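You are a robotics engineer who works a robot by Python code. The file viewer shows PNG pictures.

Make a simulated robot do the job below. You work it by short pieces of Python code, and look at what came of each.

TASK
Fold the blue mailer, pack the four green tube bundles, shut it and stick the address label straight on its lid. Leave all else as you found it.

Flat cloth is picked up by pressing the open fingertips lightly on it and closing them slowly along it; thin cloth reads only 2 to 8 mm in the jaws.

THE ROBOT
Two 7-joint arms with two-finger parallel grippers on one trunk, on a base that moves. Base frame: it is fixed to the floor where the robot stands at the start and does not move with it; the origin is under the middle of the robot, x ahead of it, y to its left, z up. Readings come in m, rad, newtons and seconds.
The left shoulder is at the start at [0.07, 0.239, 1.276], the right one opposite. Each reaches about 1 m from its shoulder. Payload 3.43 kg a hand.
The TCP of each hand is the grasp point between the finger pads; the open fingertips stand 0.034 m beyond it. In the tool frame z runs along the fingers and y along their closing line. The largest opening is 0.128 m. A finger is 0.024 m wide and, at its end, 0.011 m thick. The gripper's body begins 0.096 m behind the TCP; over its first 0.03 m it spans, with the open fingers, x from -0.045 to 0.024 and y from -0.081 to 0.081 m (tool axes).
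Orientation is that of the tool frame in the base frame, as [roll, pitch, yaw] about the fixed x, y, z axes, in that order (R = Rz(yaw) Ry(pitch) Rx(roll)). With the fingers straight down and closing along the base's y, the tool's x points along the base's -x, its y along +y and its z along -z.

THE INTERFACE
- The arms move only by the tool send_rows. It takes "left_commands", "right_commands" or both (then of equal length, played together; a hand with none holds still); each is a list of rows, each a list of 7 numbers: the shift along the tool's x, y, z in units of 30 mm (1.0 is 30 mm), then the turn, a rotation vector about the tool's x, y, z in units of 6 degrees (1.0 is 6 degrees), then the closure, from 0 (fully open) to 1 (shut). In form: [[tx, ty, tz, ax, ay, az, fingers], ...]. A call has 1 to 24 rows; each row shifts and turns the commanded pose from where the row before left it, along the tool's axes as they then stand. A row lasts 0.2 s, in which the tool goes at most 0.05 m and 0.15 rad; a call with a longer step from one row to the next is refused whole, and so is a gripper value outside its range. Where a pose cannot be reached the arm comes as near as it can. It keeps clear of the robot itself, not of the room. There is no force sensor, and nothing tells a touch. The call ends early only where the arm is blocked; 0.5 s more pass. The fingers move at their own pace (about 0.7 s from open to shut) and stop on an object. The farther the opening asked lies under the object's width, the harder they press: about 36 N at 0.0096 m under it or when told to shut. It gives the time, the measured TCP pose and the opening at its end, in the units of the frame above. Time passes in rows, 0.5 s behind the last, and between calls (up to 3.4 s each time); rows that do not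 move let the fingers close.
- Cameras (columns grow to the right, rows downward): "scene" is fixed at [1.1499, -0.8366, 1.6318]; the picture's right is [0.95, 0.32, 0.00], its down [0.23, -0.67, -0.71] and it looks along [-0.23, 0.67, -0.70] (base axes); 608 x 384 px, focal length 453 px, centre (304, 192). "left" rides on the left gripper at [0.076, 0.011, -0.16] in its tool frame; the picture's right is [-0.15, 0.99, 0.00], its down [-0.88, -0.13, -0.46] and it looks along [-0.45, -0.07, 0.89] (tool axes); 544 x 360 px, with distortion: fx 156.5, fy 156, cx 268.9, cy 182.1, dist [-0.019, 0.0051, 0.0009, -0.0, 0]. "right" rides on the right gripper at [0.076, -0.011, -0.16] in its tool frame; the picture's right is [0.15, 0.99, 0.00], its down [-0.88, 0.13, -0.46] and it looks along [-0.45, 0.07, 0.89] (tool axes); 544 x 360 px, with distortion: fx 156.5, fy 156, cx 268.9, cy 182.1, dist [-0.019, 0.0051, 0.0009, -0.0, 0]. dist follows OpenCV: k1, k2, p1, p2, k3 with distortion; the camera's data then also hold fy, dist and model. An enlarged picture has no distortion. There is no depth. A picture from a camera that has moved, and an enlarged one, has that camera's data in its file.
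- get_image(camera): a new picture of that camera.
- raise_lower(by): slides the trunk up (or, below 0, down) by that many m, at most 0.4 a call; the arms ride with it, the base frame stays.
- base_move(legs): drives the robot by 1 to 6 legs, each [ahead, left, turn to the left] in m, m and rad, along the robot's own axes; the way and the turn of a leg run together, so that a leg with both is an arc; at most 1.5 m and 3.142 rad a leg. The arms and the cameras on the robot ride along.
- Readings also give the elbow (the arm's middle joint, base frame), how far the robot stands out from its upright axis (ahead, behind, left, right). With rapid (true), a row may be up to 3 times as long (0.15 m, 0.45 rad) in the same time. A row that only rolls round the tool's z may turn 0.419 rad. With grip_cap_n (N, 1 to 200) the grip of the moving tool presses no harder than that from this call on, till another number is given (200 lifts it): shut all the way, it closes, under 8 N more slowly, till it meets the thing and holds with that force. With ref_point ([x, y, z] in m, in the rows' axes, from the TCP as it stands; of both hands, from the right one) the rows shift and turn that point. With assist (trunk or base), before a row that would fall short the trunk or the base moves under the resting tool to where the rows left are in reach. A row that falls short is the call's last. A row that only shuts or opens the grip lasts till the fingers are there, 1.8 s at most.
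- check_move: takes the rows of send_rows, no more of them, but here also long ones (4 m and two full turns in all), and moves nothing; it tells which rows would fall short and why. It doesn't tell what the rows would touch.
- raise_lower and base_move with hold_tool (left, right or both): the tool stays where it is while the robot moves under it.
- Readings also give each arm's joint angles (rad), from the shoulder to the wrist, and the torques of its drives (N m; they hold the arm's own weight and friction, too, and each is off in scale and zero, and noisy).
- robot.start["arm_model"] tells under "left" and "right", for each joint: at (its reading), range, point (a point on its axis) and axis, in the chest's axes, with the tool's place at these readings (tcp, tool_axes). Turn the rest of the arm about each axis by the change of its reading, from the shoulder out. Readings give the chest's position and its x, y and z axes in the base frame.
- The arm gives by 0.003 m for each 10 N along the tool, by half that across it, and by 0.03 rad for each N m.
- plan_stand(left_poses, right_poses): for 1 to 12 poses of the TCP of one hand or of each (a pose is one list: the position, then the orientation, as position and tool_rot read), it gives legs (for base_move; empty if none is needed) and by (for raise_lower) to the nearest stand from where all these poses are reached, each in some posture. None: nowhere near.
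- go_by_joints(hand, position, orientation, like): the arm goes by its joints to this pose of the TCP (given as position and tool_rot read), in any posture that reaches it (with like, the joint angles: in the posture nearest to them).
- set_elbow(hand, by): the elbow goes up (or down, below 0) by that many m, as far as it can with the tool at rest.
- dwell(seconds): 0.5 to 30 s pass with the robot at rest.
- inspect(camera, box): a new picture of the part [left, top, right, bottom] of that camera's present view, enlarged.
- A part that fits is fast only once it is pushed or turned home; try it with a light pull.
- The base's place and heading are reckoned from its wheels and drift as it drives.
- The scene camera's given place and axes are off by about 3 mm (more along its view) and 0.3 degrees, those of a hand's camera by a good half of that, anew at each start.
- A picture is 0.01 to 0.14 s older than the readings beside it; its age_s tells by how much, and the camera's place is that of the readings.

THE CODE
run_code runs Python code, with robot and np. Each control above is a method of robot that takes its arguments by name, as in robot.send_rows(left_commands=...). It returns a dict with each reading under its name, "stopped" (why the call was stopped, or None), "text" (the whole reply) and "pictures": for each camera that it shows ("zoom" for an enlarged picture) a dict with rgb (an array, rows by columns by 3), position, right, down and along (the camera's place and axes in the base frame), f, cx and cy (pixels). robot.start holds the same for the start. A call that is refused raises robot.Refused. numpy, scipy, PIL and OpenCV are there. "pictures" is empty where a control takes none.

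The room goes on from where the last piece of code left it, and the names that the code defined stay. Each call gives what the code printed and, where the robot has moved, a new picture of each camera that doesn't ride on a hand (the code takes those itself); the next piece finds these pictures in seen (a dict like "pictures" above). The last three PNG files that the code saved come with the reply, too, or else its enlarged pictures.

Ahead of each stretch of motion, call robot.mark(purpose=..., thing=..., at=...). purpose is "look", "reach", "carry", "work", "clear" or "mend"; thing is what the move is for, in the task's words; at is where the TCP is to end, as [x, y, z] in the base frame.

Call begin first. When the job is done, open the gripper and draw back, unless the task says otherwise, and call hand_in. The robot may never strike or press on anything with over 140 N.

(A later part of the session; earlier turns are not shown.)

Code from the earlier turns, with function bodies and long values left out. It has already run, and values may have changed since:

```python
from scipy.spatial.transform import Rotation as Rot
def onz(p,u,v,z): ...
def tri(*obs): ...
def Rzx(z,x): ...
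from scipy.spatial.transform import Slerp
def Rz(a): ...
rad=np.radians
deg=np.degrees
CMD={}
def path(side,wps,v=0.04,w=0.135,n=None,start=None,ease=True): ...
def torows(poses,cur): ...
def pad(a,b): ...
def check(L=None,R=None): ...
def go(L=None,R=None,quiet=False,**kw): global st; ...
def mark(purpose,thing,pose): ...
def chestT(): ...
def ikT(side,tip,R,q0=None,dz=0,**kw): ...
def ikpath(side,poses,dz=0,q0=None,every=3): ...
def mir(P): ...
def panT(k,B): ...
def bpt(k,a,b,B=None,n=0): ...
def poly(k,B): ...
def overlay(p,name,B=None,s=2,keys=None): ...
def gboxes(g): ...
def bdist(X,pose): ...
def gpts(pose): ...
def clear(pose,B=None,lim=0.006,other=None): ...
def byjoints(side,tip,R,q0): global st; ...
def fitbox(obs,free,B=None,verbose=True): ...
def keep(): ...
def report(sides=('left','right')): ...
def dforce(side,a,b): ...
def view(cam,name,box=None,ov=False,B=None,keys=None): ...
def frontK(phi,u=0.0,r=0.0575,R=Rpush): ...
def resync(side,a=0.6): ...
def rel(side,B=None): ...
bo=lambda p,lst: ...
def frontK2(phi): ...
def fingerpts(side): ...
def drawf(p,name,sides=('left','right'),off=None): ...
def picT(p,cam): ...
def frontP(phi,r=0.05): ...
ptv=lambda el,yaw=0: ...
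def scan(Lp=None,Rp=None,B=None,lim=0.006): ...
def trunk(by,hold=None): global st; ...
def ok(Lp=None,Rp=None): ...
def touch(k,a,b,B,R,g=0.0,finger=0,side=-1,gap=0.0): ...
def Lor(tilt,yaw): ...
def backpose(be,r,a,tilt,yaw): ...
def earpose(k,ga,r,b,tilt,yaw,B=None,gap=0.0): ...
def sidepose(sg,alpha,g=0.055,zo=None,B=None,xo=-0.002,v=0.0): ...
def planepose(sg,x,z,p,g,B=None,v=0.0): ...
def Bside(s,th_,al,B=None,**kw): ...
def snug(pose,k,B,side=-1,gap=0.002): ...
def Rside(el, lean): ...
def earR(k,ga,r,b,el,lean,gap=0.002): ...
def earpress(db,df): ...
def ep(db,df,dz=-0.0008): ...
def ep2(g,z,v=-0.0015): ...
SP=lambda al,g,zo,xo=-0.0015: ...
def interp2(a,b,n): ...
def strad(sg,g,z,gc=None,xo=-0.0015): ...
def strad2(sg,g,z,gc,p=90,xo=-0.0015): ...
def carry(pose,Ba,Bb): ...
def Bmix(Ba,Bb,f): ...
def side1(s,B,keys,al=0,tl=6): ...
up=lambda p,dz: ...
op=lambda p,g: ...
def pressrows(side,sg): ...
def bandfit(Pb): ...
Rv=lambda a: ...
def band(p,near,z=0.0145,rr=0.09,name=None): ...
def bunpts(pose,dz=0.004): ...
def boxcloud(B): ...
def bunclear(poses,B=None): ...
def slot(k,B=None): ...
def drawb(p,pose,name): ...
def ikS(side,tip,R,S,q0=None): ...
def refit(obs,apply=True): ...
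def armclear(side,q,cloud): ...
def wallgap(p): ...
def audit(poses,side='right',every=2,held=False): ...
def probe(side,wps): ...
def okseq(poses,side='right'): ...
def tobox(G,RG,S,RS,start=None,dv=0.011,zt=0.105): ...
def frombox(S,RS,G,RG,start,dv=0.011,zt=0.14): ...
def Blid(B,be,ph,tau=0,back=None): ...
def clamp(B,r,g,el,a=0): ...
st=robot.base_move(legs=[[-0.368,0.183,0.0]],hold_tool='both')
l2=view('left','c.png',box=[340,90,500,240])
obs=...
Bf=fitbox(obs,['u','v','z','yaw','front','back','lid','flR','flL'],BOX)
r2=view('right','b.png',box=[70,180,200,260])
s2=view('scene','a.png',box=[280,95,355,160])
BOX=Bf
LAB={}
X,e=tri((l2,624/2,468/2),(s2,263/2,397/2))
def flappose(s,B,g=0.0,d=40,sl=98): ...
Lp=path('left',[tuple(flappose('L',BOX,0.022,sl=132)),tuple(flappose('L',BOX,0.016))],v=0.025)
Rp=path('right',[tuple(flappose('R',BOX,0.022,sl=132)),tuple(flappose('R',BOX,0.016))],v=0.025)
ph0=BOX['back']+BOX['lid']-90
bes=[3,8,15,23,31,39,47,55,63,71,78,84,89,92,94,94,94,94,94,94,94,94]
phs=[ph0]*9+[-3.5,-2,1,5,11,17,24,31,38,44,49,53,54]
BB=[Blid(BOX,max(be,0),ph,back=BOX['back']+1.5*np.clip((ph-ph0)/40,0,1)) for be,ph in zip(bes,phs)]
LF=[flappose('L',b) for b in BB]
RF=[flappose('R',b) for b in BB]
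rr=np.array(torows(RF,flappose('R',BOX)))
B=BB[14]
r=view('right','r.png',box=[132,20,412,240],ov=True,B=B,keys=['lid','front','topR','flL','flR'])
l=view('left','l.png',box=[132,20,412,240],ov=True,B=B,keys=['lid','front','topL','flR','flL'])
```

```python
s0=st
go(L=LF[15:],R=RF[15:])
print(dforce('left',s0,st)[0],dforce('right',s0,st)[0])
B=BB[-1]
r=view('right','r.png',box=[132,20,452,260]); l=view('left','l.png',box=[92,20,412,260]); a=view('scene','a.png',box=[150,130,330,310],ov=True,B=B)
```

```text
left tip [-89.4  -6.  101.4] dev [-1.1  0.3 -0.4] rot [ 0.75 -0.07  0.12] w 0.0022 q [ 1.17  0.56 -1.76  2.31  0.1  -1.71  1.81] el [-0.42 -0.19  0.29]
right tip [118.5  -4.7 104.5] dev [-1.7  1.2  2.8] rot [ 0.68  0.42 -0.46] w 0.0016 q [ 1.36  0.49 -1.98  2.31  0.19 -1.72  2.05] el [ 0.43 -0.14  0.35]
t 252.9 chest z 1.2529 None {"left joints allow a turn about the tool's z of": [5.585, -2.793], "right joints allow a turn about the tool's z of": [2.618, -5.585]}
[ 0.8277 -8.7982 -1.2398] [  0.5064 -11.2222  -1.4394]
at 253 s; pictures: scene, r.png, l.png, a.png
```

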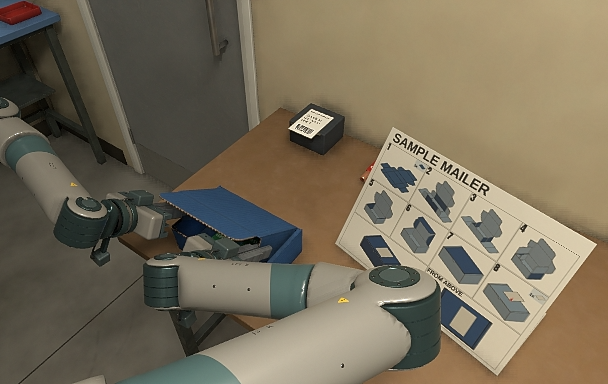

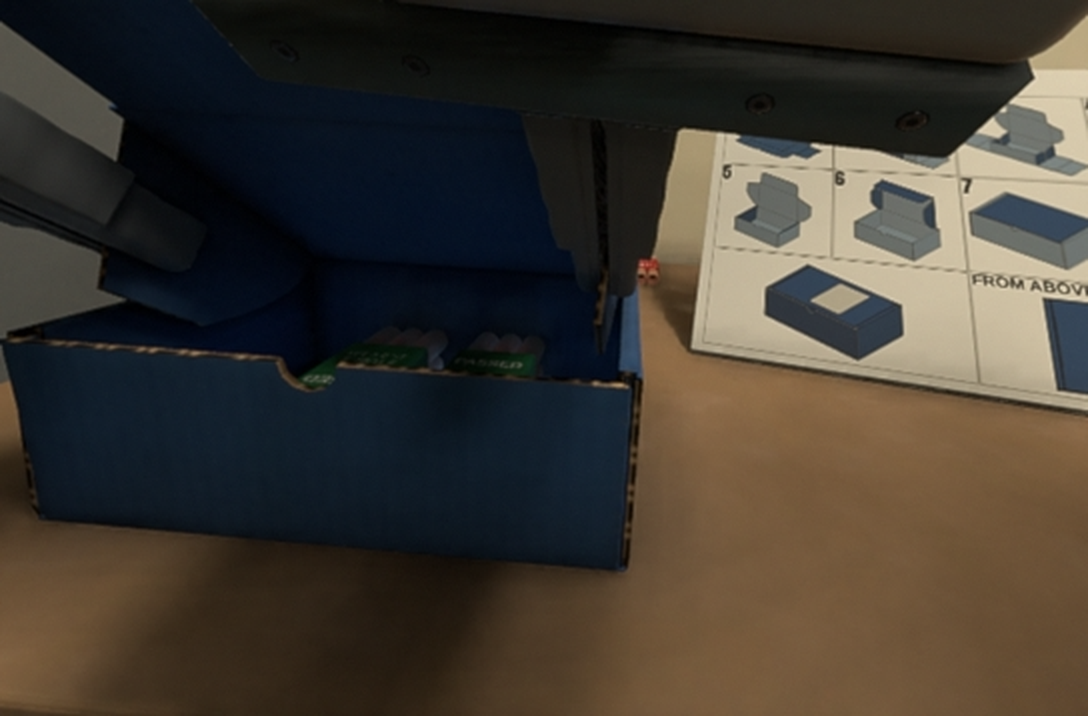

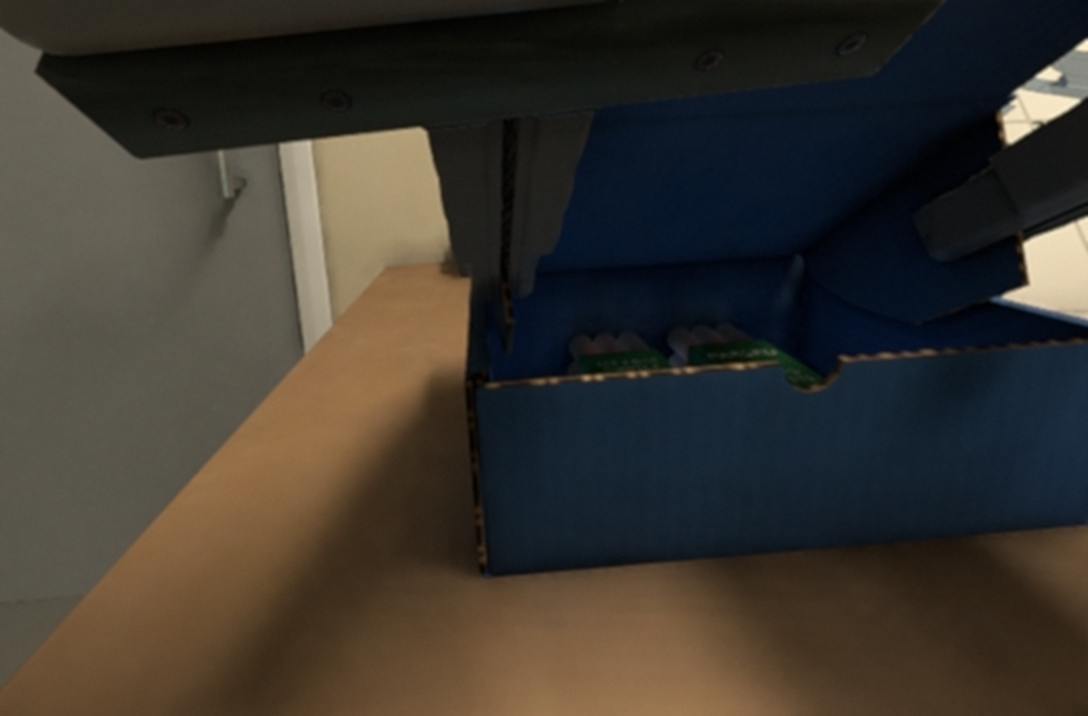

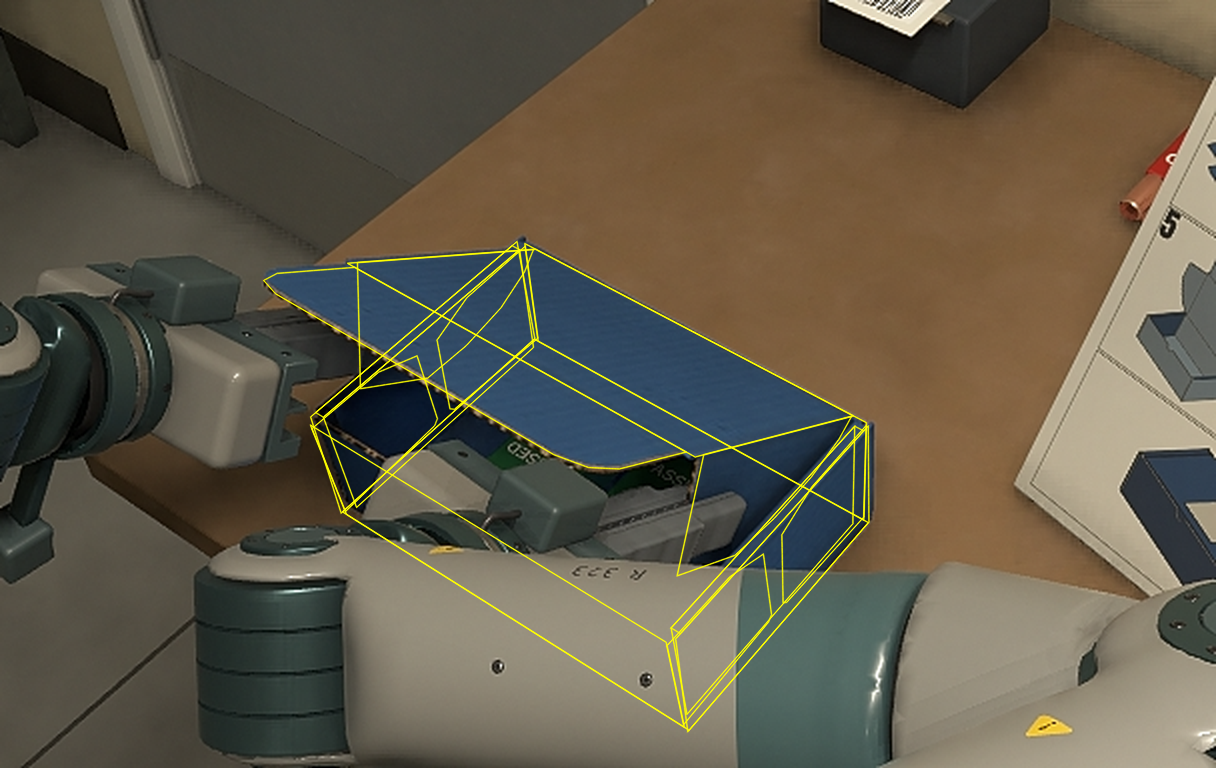

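```python
obs=[(r,'front',-115,-154,5,340),(r,'front',115,-154,632,386),(r,'base',118,-76.5,626,568),(r,'base',-118,-76.5,40,517),(r,'lid',-107,301,110,108),(r,'flL',-176,270,100,288),(r,'flL',-176,219,203,326),
(l,'front',-115,-154,480,386),(l,'base',-118,-76.5,487,573),(l,'lid',107,301,1012,101),(l,'flR',176,270,1026,285),(l,'flR',176,219,921,323),(a,'back',-115,153,522,240),(a,'back',115,153,872,425),(a,'tuck',82,372,592,468),(a,'tuck',-82,372,270,287)]
Bf=fitbox(obs,['u','v','yaw','front','back','lid','tuck'],BB[-1]); BOX=Bf; print('phi',BOX['back']+BOX['lid']-90)
c=CMD['right']; back=-c[1][:,2]
P0=clamp(dict(BOX,tuck=-3),60,0.075,70,a=15)
sl=Slerp([0,1],Rot.from_matrix([c[1],P0[1]]))
Rp=[[c[0],c[1],0.010]]+path('right',[(c[0]+back*0.042+[0.002,0,0],c[1],0.012,0.022),(c[0]+back*0.065+[0.045,0,0.01],sl(.08).as_matrix(),0.016),(np.array([0.165,-0.05,0.215]),sl(.45).as_matrix(),0.03),(np.array([0.10,-0.033,0.25]),sl(.85).as_matrix(),0.06),(P0[0]+[0.005,0,0.015],P0[1],0.075),(*P0,0.02)],v=0.035,w=0.14,start=[c[0],c[1],0.010])
print(len(Rp),ok(None,Rp),scan(None,Rp,dict(BOX,flR=88),0.008)); print([c for p in Rp for c in clear(p,BOX,-1,other=CMD['left']) if c[0]=='hand']); ikpath('right',Rp)
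```

```text
{'u': 16.7, 'v': 24.5, 'yaw': 0.4, 'front': 86.1, 'back': 90.9, 'lid': 53.6, 'tuck': -0.4} res [ 3.   2.7  2.4  2.5  1.3  3.2  2.   7.3  5.8  1.9  1.7  2.4  3.3  3.4 16.9  6.9]
phi 54.52585380577483
right hand would fall short: row 5, 6, 7, 8, 9 (row 5: joint 4 at its end (1 is at the shoulder); short by 0.019 m and 0.052 rad; another posture of the arm reaches the last pose; with assist the robot looks for a place from which the rows are in reach)
0 L [] R [('flR', 'f-tip', -1.4)]
1 L [] R [('flR', 'f-tip', -1.2)]
2 L [] R [('flR', 'f-tip', 4.6)]
17 L [] R [('tuck', 'f+tip', 5.8)]
18 False 4
[]
0 [ 1.31  0.52 -1.93  2.3   0.19 -1.7   1.98] 0.0 0.22 [ 0.44 -0.15  0.34]
3 [ 1.25  0.57 -1.81  2.47  0.19 -1.83  1.86] 0.0 0.05 [ 0.46 -0.17  0.33]
4 [ 1.29  0.68 -1.8   2.51  0.23 -1.77  1.76] 0.0216 0.0 [ 0.5  -0.19  0.35]
5 [ 1.35  0.71 -1.78  2.51  0.34 -1.71  1.63] 0.0322 0.0 [ 0.51 -0.19  0.37]
6 [ 1.43  0.74 -1.76  2.51  0.46 -1.64  1.5 ] 0.0334 0.0 [ 0.52 -0.19  0.4 ]
7 [ 1.5   0.76 -1.74  2.51  0.59 -1.57  1.35] 0.0248 0.0 [ 0.53 -0.19  0.42]
8 [ 1.57  0.78 -1.73  2.51  0.71 -1.5   1.2 ] 0.0076 0.0 [ 0.53 -0.19  0.45]
9 [ 1.63  0.78 -1.73  2.49  0.83 -1.45  1.04] 0.0 0.02 [ 0.54 -0.2   0.47]
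12 [ 1.77  0.67 -1.71  2.33  1.15 -1.4   0.59] 0.0 0.18 [ 0.5  -0.17  0.52]
15 [ 1.82  0.41 -1.73  2.08  1.36 -1.42  0.21] 0.0 0.43 [ 0.4  -0.13  0.54]
17 [ 1.79  0.34 -1.76  2.02  1.36 -1.42  0.14] 0.0 0.5 [ 0.37 -0.12  0.53]
at 253 s; pictures: scene
```

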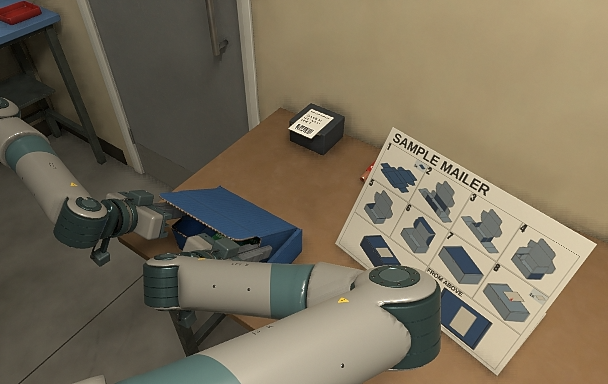

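```python
def Rpr(el,roll): return ptv(el)@Rz(rad(roll))
print(Rot.from_matrix(Rpr(70,-90).T@P0[1]).magnitude(),Rot.from_matrix(Rpr(36,0).T@c[1]).magnitude())
t1=c[0]+back*0.039+[0.002,0,-0.002]
Rp=[[c[0],c[1],0.010]]+path('right',[(t1,Rpr(39,-2),0.011,0.022),(t1+[0.034,0.0,0.002],Rpr(50,-6),0.012),(np.array([0.163,-0.015,0.165]),Rpr(65,-25),0.02),(np.array([0.14,-0.02,0.228]),Rpr(73,-55),0.04),(np.array([0.075,-0.02,0.243]),Rpr(72,-82),0.07),(P0[0]+[0.005,0,0.010],P0[1],0.075),(*P0,0.02)],v=0.035,w=0.14,start=[c[0],c[1],0.010])
print(len(Rp),ok(None,Rp),scan(None,Rp,dict(BOX,flR=88),0.008)); print([c for p in Rp for c in clear(p,BOX,-1,other=CMD['left']) if c[0]=='hand']); ikpath('right',Rp)
```

```text
0.007564808658210628 0.06870662495536595
0 L [] R [('flR', 'f-tip', -1.4)]
1 L [] R [('flR', 'f-tip', -1.0)]
2 L [] R [('flR', 'f-tip', 6.3)]
3 L [] R [('flR', 'f+tip', 7.3)]
17 L [] R [('tuck', 'f+tip', 5.8)]
18 True 5
[]
0 [ 1.31  0.52 -1.93  2.3   0.19 -1.7   1.98] 0.0 0.22 [ 0.44 -0.15  0.34]
3 [ 1.33  0.58 -1.8   2.4   0.39 -1.72  1.78] 0.0 0.11 [ 0.46 -0.16  0.35]
6 [ 1.52  0.68 -1.73  2.28  0.89 -1.48  1.35] 0.0 0.24 [ 0.5  -0.17  0.43]
9 [ 1.68  0.66 -1.71  2.17  1.23 -1.44  0.87] 0.0 0.35 [ 0.49 -0.17  0.49]
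12 [ 1.77  0.58 -1.7   2.09  1.4  -1.45  0.47] 0.0 0.42 [ 0.46 -0.15  0.52]
15 [ 1.8   0.42 -1.72  2.03  1.41 -1.45  0.17] 0.0 0.48 [ 0.4  -0.13  0.54]
17 [ 1.78  0.34 -1.75  2.02  1.35 -1.43  0.14] 0.0 0.5 [ 0.37 -0.12  0.53]
at 253 s; pictures: scene
```

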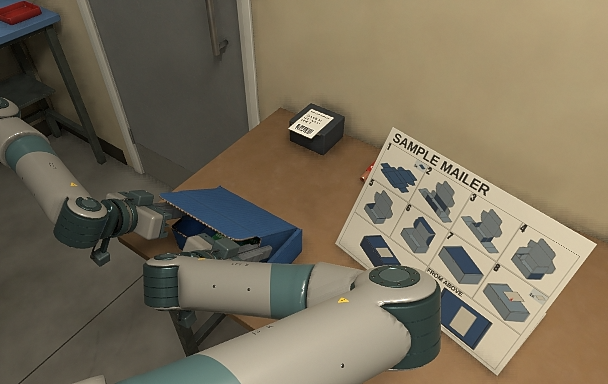

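```python
for p in Rp: p[2]=max(p[2],0.015)
mark('reach','blue mailer: tuck flap',P0)
go(R=Rp,grip_cap_n=200)
Bq=dict(BOX,flR=88)
r=view('right','r.png',box=[132,20,412,240],ov=True,B=Bq,keys=['lid','tuck','front','topR','flR']); l=view('left','l.png',box=[92,20,412,260])
```

```text
left tip [-88.6  -6.  101.9] dev [-0.3  0.3  0.2] rot [0.62 0.08 0.07] w 0.0022 q [ 1.18  0.56 -1.76  2.31  0.12 -1.72  1.82] el [-0.42 -0.19  0.3 ]
right tip [ 31.1 -23.2 219.4] dev [-1.  -0.3 -0.5] rot [ 0.2  -0.23 -0.05] w 0.0748 q [ 1.9   0.3  -1.87  2.03  1.4  -1.31  0.19] el [ 0.36 -0.12  0.57]
t 257.9 chest z 1.2507 None {"right joints allow a turn about the tool's z of": [2.967, -3.142]}
at 258 s; pictures: scene, r.png, l.png
```

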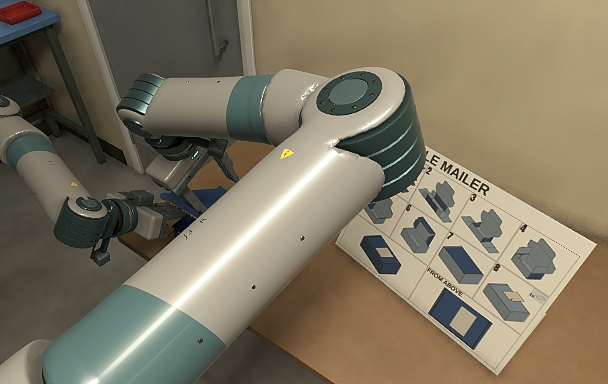

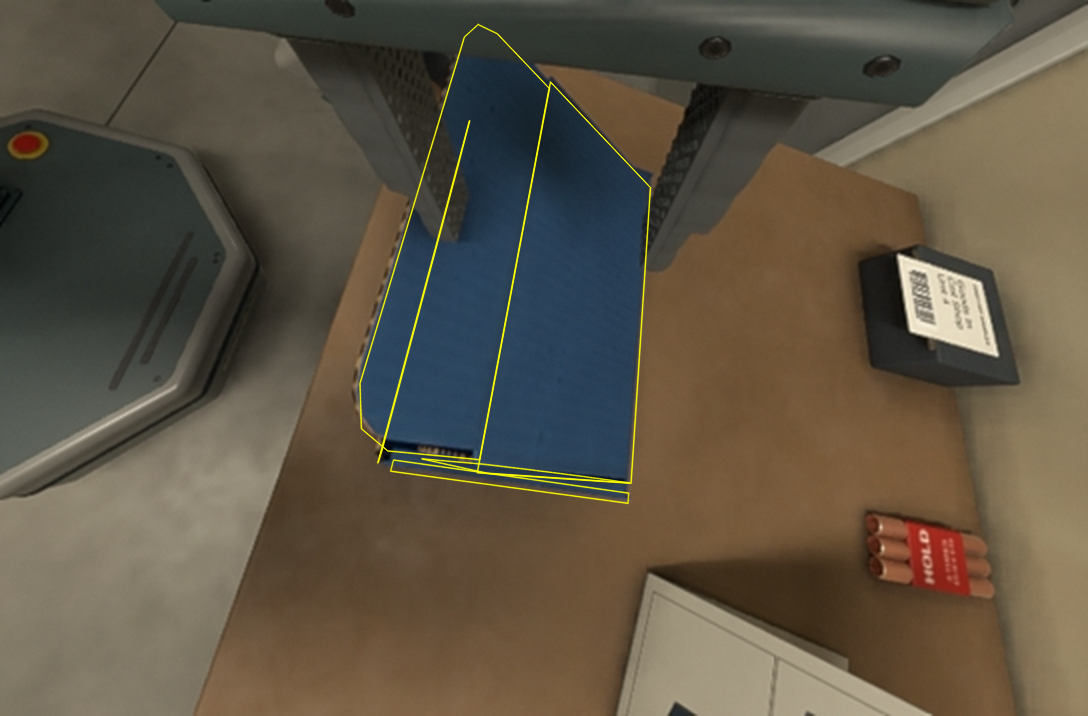

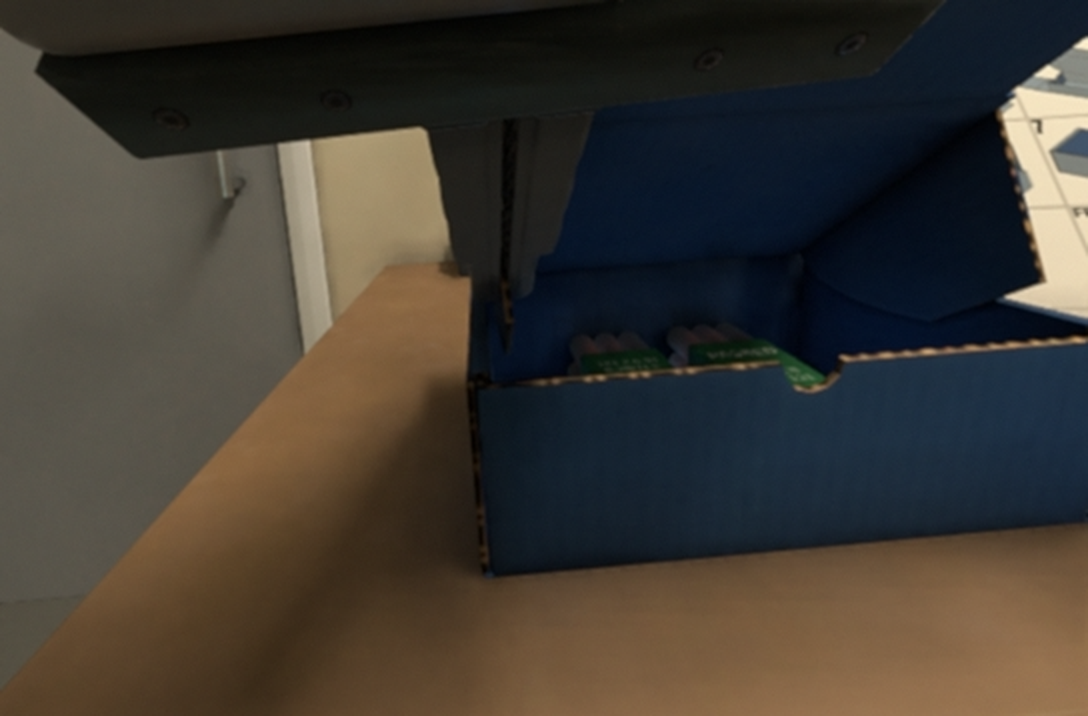

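```python
c=CMD['left']; back=-c[1][:,2]; t1=c[0]+back*0.039+[-0.002,0,-0.002]
Lp=[[c[0],c[1],0.015]]+path('left',[(t1,Rpr(39,2),0.015,0.022),(t1+[-0.034,0.0,0.002],Rpr(48,4),0.015),(t1+[-0.06,0.01,0.006],Rpr(48,4),0.015)],v=0.03,w=0.14,start=[c[0],c[1],0.015])
print(len(Lp),ok(Lp,None),scan(Lp,None,dict(BOX,flL=88),0.008))
mark('clear','blue mailer: lid flap',Lp[-1])
go(L=Lp,grip_cap_n=200)
Bq=dict(BOX,flR=88,flL=88)
r=view('right','r.png',box=[132,20,412,240],ov=True,B=Bq,keys=['lid','tuck','front','topR','flR']); l=view('left','l.png',box=[12,20,332,260],ov=True,B=Bq,keys=['lid','tuck','front','flL'])
```

```text
0 L [('flL', 'f+tip', 3.2)] R []
1 L [('flL', 'f+tip', 3.7)] R []
2 L [('flL', 'f+tip', 7.8)] R []
3 L [('flL', 'f-tip', 6.2)] R []
6 True 4
left tip [-150.3  -26.2  128.1] dev [-0.   1.7 -0.6] rot [ 0.47 -0.01  0.05] w 0.0153 q [ 1.31  0.74 -1.68  2.4   0.49 -1.61  1.61] el [-0.48 -0.21  0.36]
right tip [ 30.9 -22.6 218.2] dev [-1.1  0.2 -1.7] rot [ 0.26 -0.11  0.41] w 0.0747 q [ 1.9   0.31 -1.87  2.03  1.4  -1.31  0.18] el [ 0.36 -0.13  0.57]
t 260.5 chest z 1.25 None {"left joints allow a turn about the tool's z of": [5.236, -2.967]}
at 260 s; pictures: scene, r.png, l.png
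```

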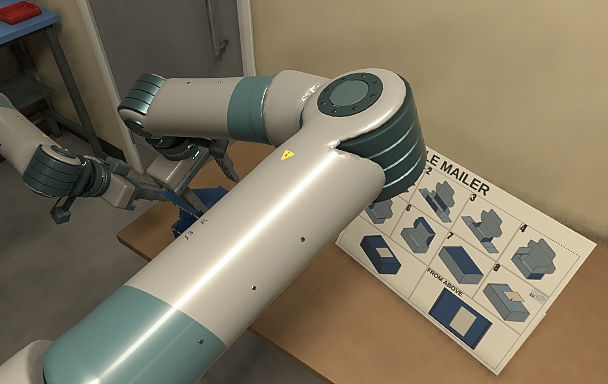

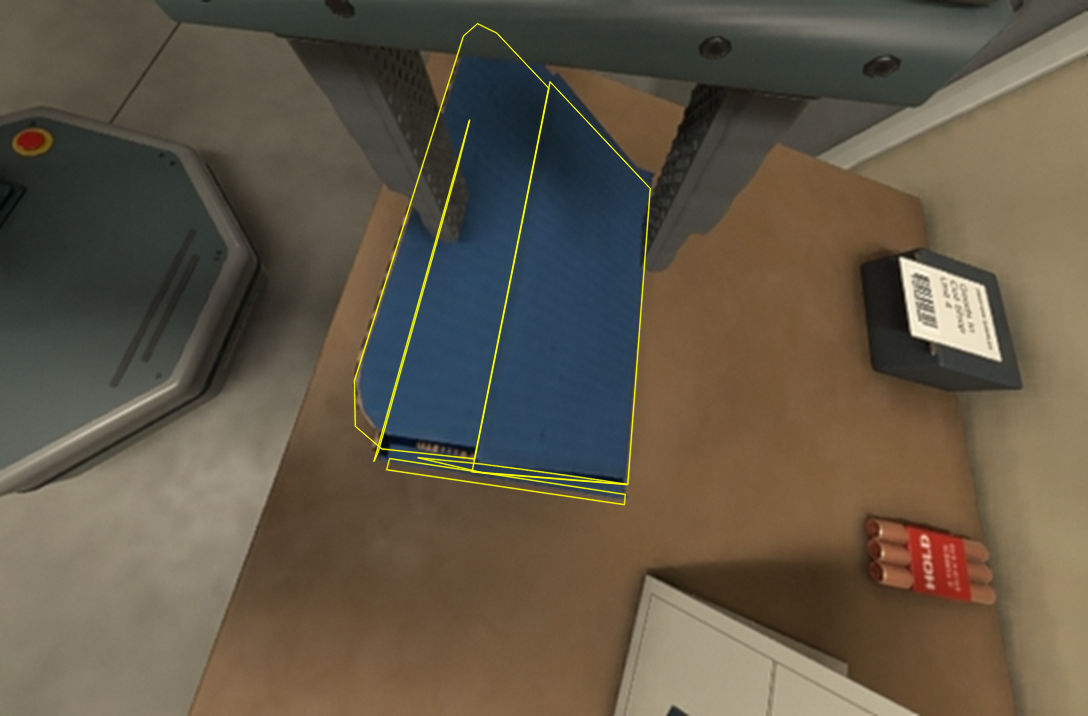

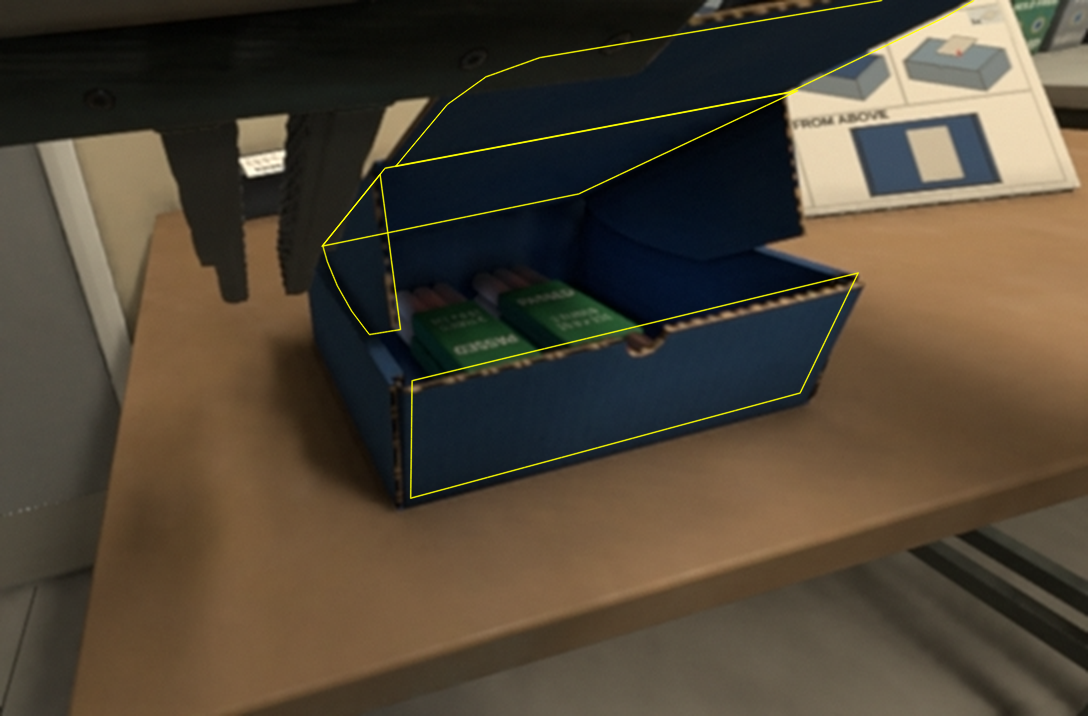

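```python
BOX.update(flR=88,flL=88); BOX['c']=np.array([0.016,0.0235,0.0])
Bt=dict(BOX,lid=54.0+90-BOX['back'])
taus=[2,10,19,28,37,46,55,64,73,82,91,99,105,108]
TP=[clamp(dict(Bt,tuck=t),np.interp(t,[0,55,108],[60,53,44]),0.075,70+4*t/108,a=15) for t in taus]
for t,p in zip(taus,TP): print(t,np.round(p[0],3),clear(p,dict(Bt,tuck=t),0.006,other=CMD['left']))
print(ok(None,TP))
mark('work','blue mailer: tuck flap',TP[-1])
go(R=TP)
Bq=dict(Bt,tuck=108)
r=view('right','r.png',box=[132,20,412,240],ov=True,B=Bq,keys=['lid','tuck','front','topR','flR']); l=view('left','l.png',box=[12,20,332,260],ov=True,B=Bq,keys=['lid','tuck','front','flL'])
```

```text
2 [ 0.031 -0.026  0.217] [('tuck', 'f+tip', 3.6)]
10 [ 0.031 -0.03   0.209] [('tuck', 'f+tip', 3.4)]
19 [ 0.031 -0.034  0.2  ] [('tuck', 'f+tip', 3.0)]
28 [ 0.031 -0.035  0.19 ] [('tuck', 'f+tip', 2.7)]
37 [ 0.031 -0.035  0.18 ] [('tuck', 'f+tip', 2.4)]
46 [ 0.031 -0.034  0.171] [('tuck', 'f+tip', 2.3)]
55 [ 0.031 -0.031  0.162] [('tuck', 'f+tip', 2.3)]
64 [ 0.031 -0.027  0.155] [('tuck', 'f+tip', 2.6)]
73 [ 0.031 -0.022  0.15 ] [('tuck', 'f+tip', 3.3)]
82 [ 0.031 -0.017  0.145] [('tuck', 'f+tip', 2.8)]
91 [ 0.031 -0.011  0.141] [('tuck', 'f+tip', 2.4)]
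99 [ 0.031 -0.006  0.138] [('tuck', 'f+tip', 2.3)]
105 [ 0.031 -0.002  0.136] [('tuck', 'f+tip', 2.4)]
108 [0.031 0.    0.136] [('tuck', 'f+tip', 2.5)]
True
left tip [-150.2  -26.1  128. ] dev [ 0.   1.8 -0.7] rot [ 0.47 -0.01  0.05] w 0.0153 q [ 1.31  0.74 -1.68  2.4   0.48 -1.6   1.61] el [-0.48 -0.21  0.36]
right tip [ 29.4   0.3 134.7] dev [-1.8 -0.1 -0.9] rot [0.19 0.   0.29] w 0.0748 q [ 1.75  0.29 -1.94  1.9   1.34 -1.23  0.1 ] el [ 0.35 -0.11  0.51]
t 264.0 chest z 1.2505 None {"right joints allow a turn about the tool's z of": [3.316, -3.142]}
at 264 s; pictures: scene, r.png, l.png
```

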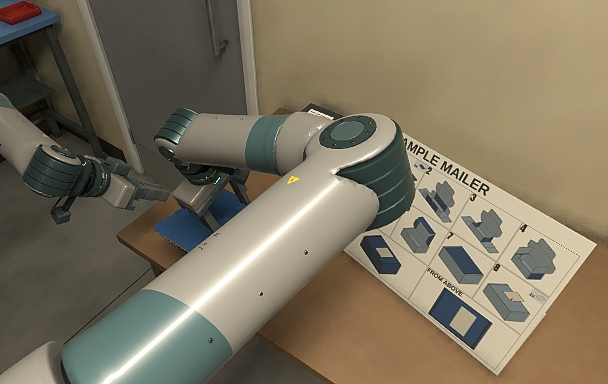

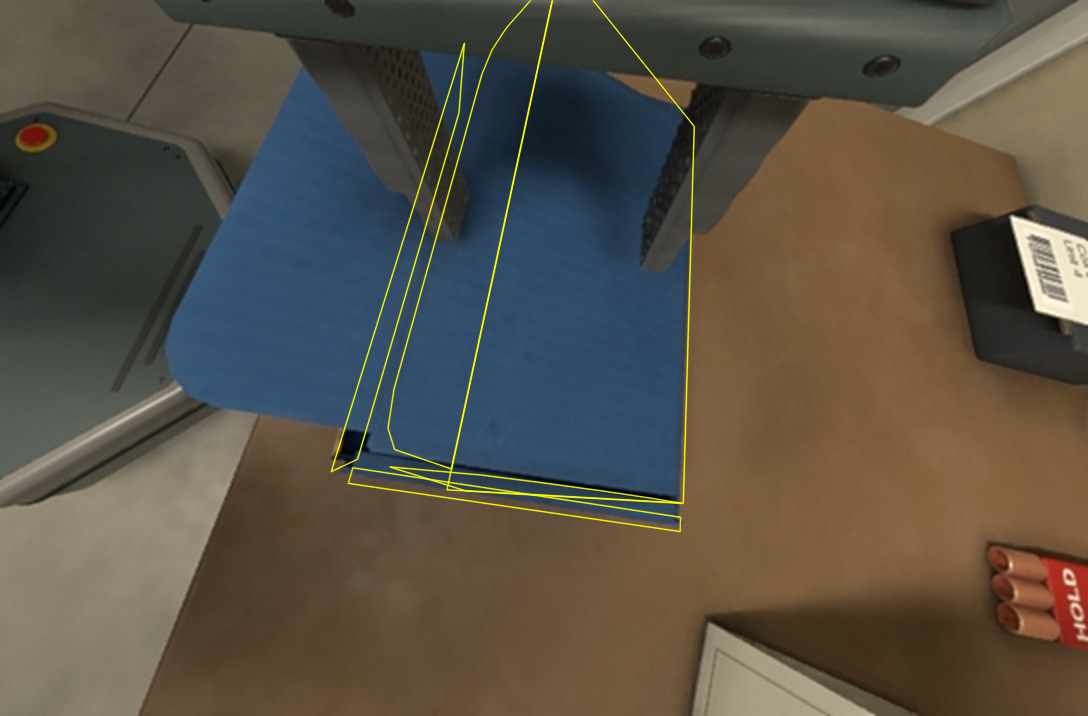

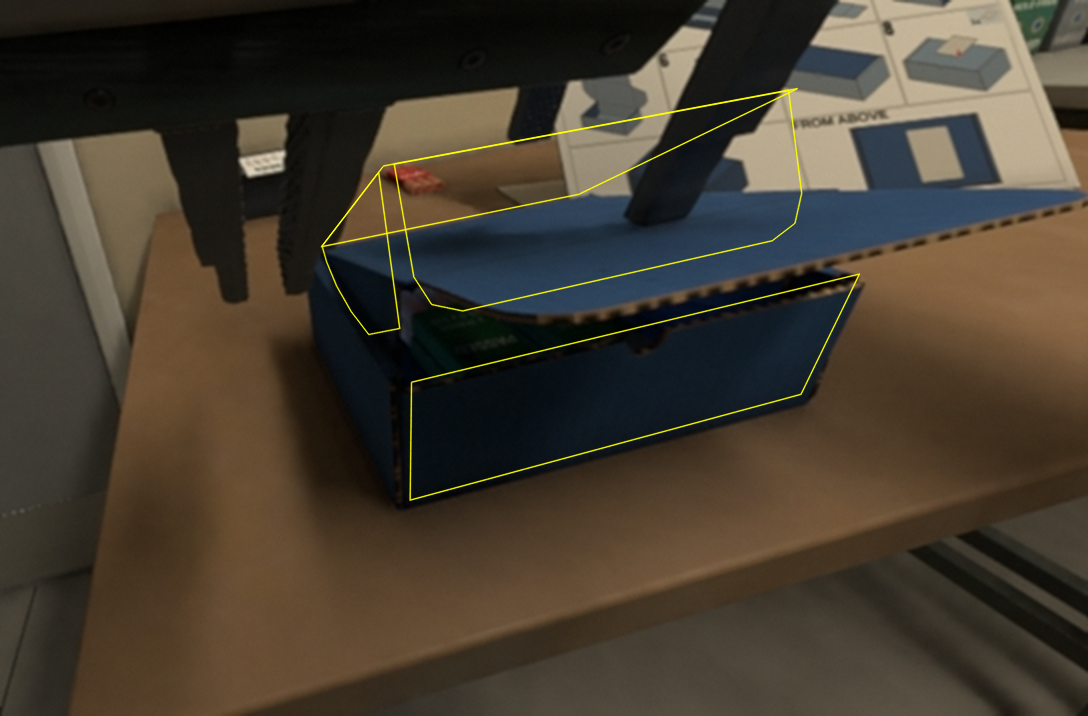

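```python
r=view('right','r.png',box=[192,20,472,240]); l=view('left','l.png',box=[0,60,260,260])
```

```text
at 264 s; pictures: r.png, l.png
```

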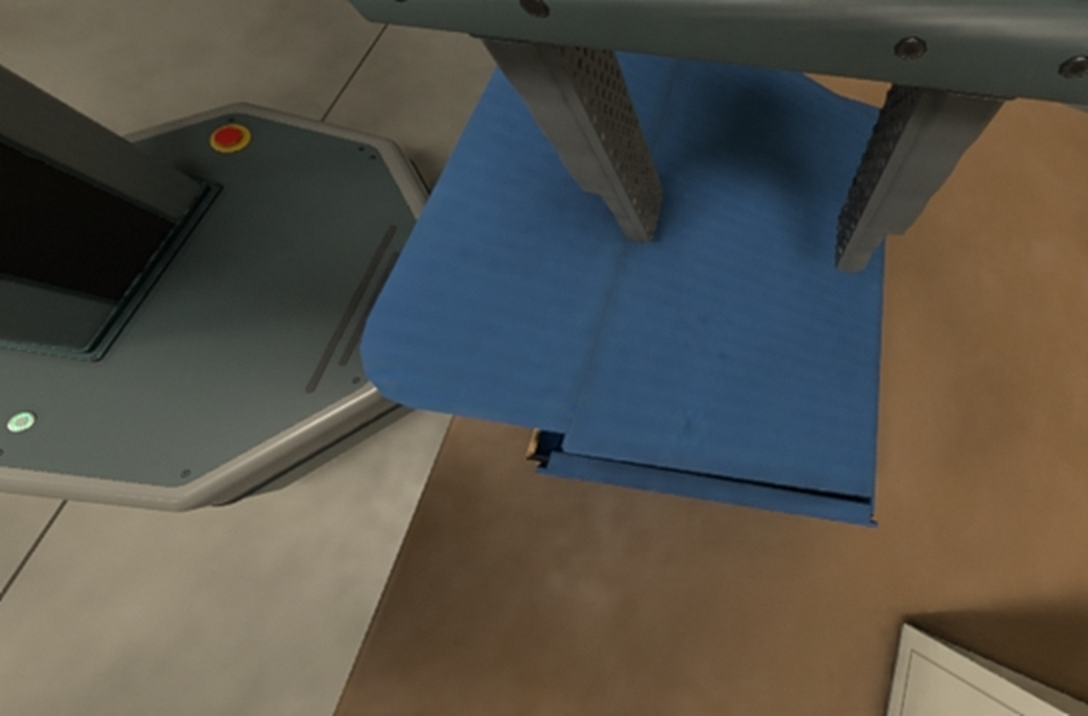

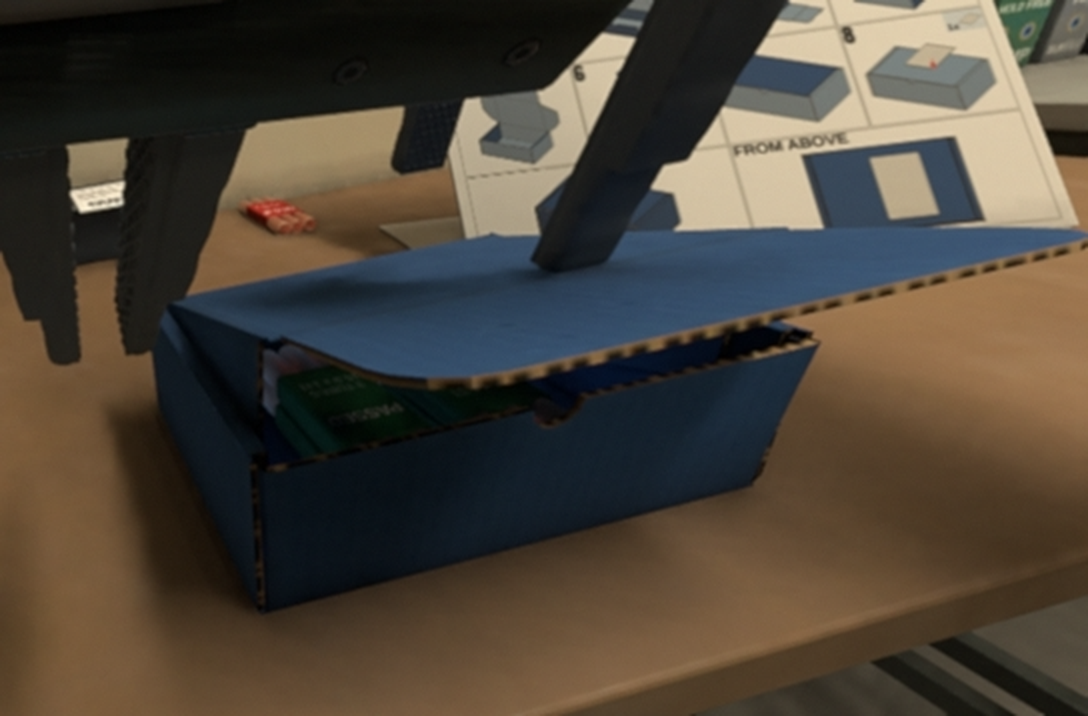

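```python
obs=[(r,'lid',107,301,565,452),(r,'tuck',102,352,402,404),(r,'tuck',82,372,362,345),(r,'front',115,-154,531,460),(r,'owR',196.5,-77.5,538,473),(r,'owR',196.5,77,876,525),(r,'lid',107,153,873,498),
(l,'tuck',-82,372,455,386),(l,'lid',-107,301,262,343),(l,'front',-115,-154,264,470),(l,'front',115,-154,819,343),(l,'base',-118,-76.5,261,610),(l,'base',118,-76.5,754,484),(l,'lid',-107,153,168,307)]
Bf=fitbox(obs,['u','v','z','yaw','front','back','lid','tuck'],dict(BOX,lid=74)); print('phi',Bf['back']+Bf['lid']-90)
BOX=Bf; print(BOX['c']); BOX['c'][2]=0
overlay(l,'l.png',BOX); overlay(r,'r.png',BOX)
def tuckpose(B,g=0.0,a=-80,rr=45):
    Rk,_=panT('tuck',B); return [bpt('tuck',a,301+rr,B,0),Rzx(Rk[:,0],Rk[:,1]),g]
def Bst(ph,tau,B=None): B=B or BOX; return dict(B,lid=ph+90-B['back'],tuck=tau)
q=None; ph1=BOX['back']+BOX['lid']-90
for ph,tau in[(ph1,0),(66,20),(58,45),(55,70),(55,97)]:
    B=Bst(ph,tau); p=tuckpose(B); q,e,mg,el=ikT('left',p[0],p[1],q); print(ph,tau,np.round(p[0],3),np.round(q,2),round(e,3),round(mg,2),np.round(el,2),[c for c in clear(p,B,0.012) if c[0]!='tuck'],gpts(p)[:,2].min())
```

```text
{'u': 14.5, 'v': 23.7, 'z': -4.9, 'yaw': -1.2, 'front': 85.8, 'back': 90.2, 'lid': 73.3, 'tuck': 1.7} res [ 0.2  5.4 10.7  4.3  3.9  4.3  3.3 10.4  0.7  1.5  3.3  3.2  3.6  2.8]
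phi 73.43063385265938
[ 0.0145  0.0237 -0.0049]
73.43063385265938 0 [-0.068 -0.083  0.132] [ 0.26  0.48 -0.26  1.67  2.05 -1.33  0.52] 0.0 0.68 [-0.41 -0.4   0.08] [] 0.04534685202799241
66 20 [-0.068 -0.078  0.14 ] [ 0.27  0.45 -0.22  1.67  2.02 -1.36  0.34] 0.0 0.65 [-0.4  -0.4   0.08] [] 0.056940344572250695
58 45 [-0.067 -0.068  0.145] [ 0.3   0.45 -0.23  1.65  2.02 -1.36  0.04] 0.0 0.64 [-0.4  -0.39  0.08] [] 0.059132409145036494
55 70 [-0.067 -0.056  0.136] [ 0.32  0.43 -0.24  1.59  2.02 -1.38 -0.37] 0.0 0.63 [-0.39 -0.38  0.09] [] 0.05201942662813423
55 97 [-0.067 -0.041  0.122] [ 0.35  0.42 -0.25  1.51  2.01 -1.4  -0.89] 0.0 0.61 [-0.39 -0.37  0.09] [('flL', 'f+tip', 2.9)] 0.023692165058044445
at 264 s; pictures: l.png, r.png
```

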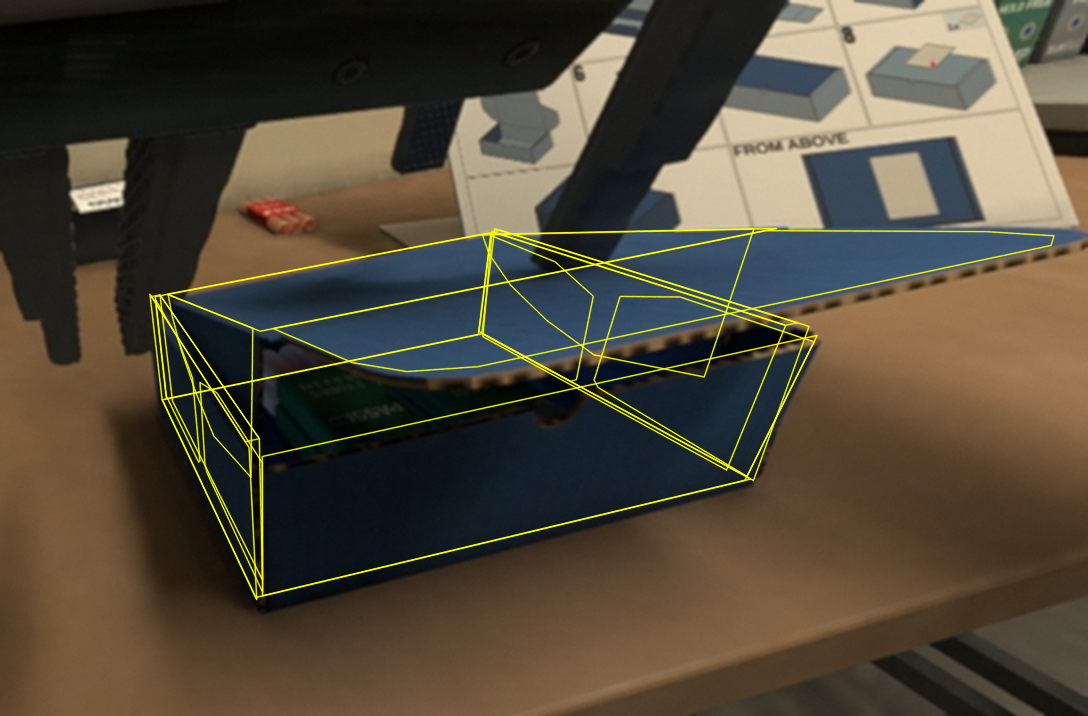

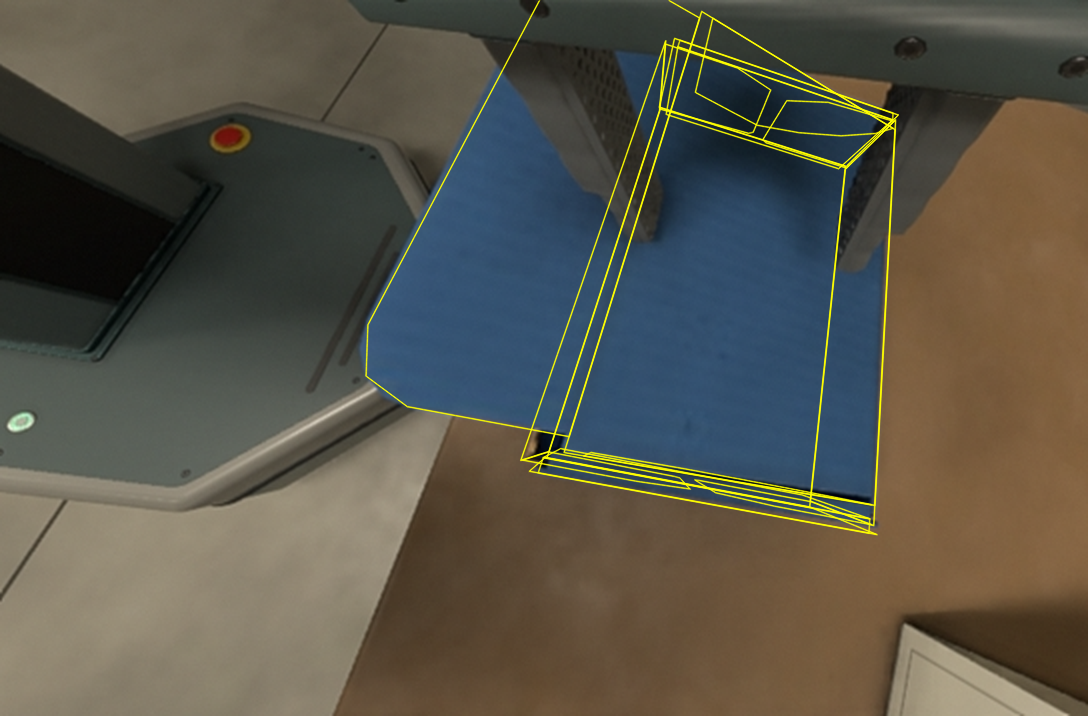

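```python
BOX.update(yaw=-0.3,back=90.5,lid=72.5,tuck=1.0); BOX['c']=np.array([0.0155,0.0235,0.0])
pre=tuckpose(BOX,0.03,a=-122); c=CMD['left']
sl=Slerp([0,1],Rot.from_matrix([c[1],pre[1]])); print(deg(Rot.from_matrix(c[1].T@pre[1]).magnitude()))
Lp=path('left',[(np.array([-0.135,-0.06,0.135]),sl(.55).as_matrix(),0.03),tuple(pre)],v=0.035,w=0.142)
print(len(Lp),ok(Lp,None),scan(Lp,None,BOX,0.012)); ikpath('left',Lp)
mark('mend','blue mailer: tuck flap',tuckpose(BOX))
go(L=Lp)
l=view('left','l.png',box=[132,60,412,260],ov=True,keys=['lid','tuck','front','flL','topL']); r=view('right','r.png',box=[192,80,472,300],ov=True,keys=['lid','tuck'])
```

```text
105.433833433834
14 True 0
0 [ 1.3   0.78 -1.64  2.39  0.54 -1.52  1.59] 0.0 0.12 [-0.5  -0.22  0.36]
3 [ 1.24  1.   -1.5   2.32  0.87 -1.02  1.44] 0.0 0.19 [-0.57 -0.29  0.36]
6 [ 1.16  1.11 -1.46  2.14  1.46 -0.62  1.  ] 0.0 0.37 [-0.59 -0.33  0.36]
9 [ 0.85  1.08 -1.2   1.92  2.25 -0.67  0.33] 0.0 0.59 [-0.59 -0.36  0.31]
12 [ 0.5   0.89 -0.82  1.69  2.52 -0.98  0.16] 0.0 0.34 [-0.54 -0.38  0.2 ]
13 [ 0.43  0.83 -0.73  1.65  2.51 -1.05  0.19] 0.0 0.35 [-0.52 -0.39  0.18]
left tip [-107.5  -83.6  130.3] dev [-0.5  1.2 -1.9] rot [ 0.24  0.01 -0.08] w 0.0295 q [ 0.53  0.89 -0.91  1.66  2.65 -1.    0.07] el [-0.54 -0.37  0.21]
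right tip [ 31.3   0.3 136.4] dev [ 0.1 -0.1  0.8] rot [0.19 0.   0.29] w 0.0747 q [ 1.75  0.29 -1.94  1.9   1.34 -1.23  0.1 ] el [ 0.35 -0.11  0.51]
t 267.3 chest z 1.2509 None {"left joints allow a turn about the tool's z of": [3.491, -2.967]}
at 267 s; pictures: scene, l.png, r.png
```

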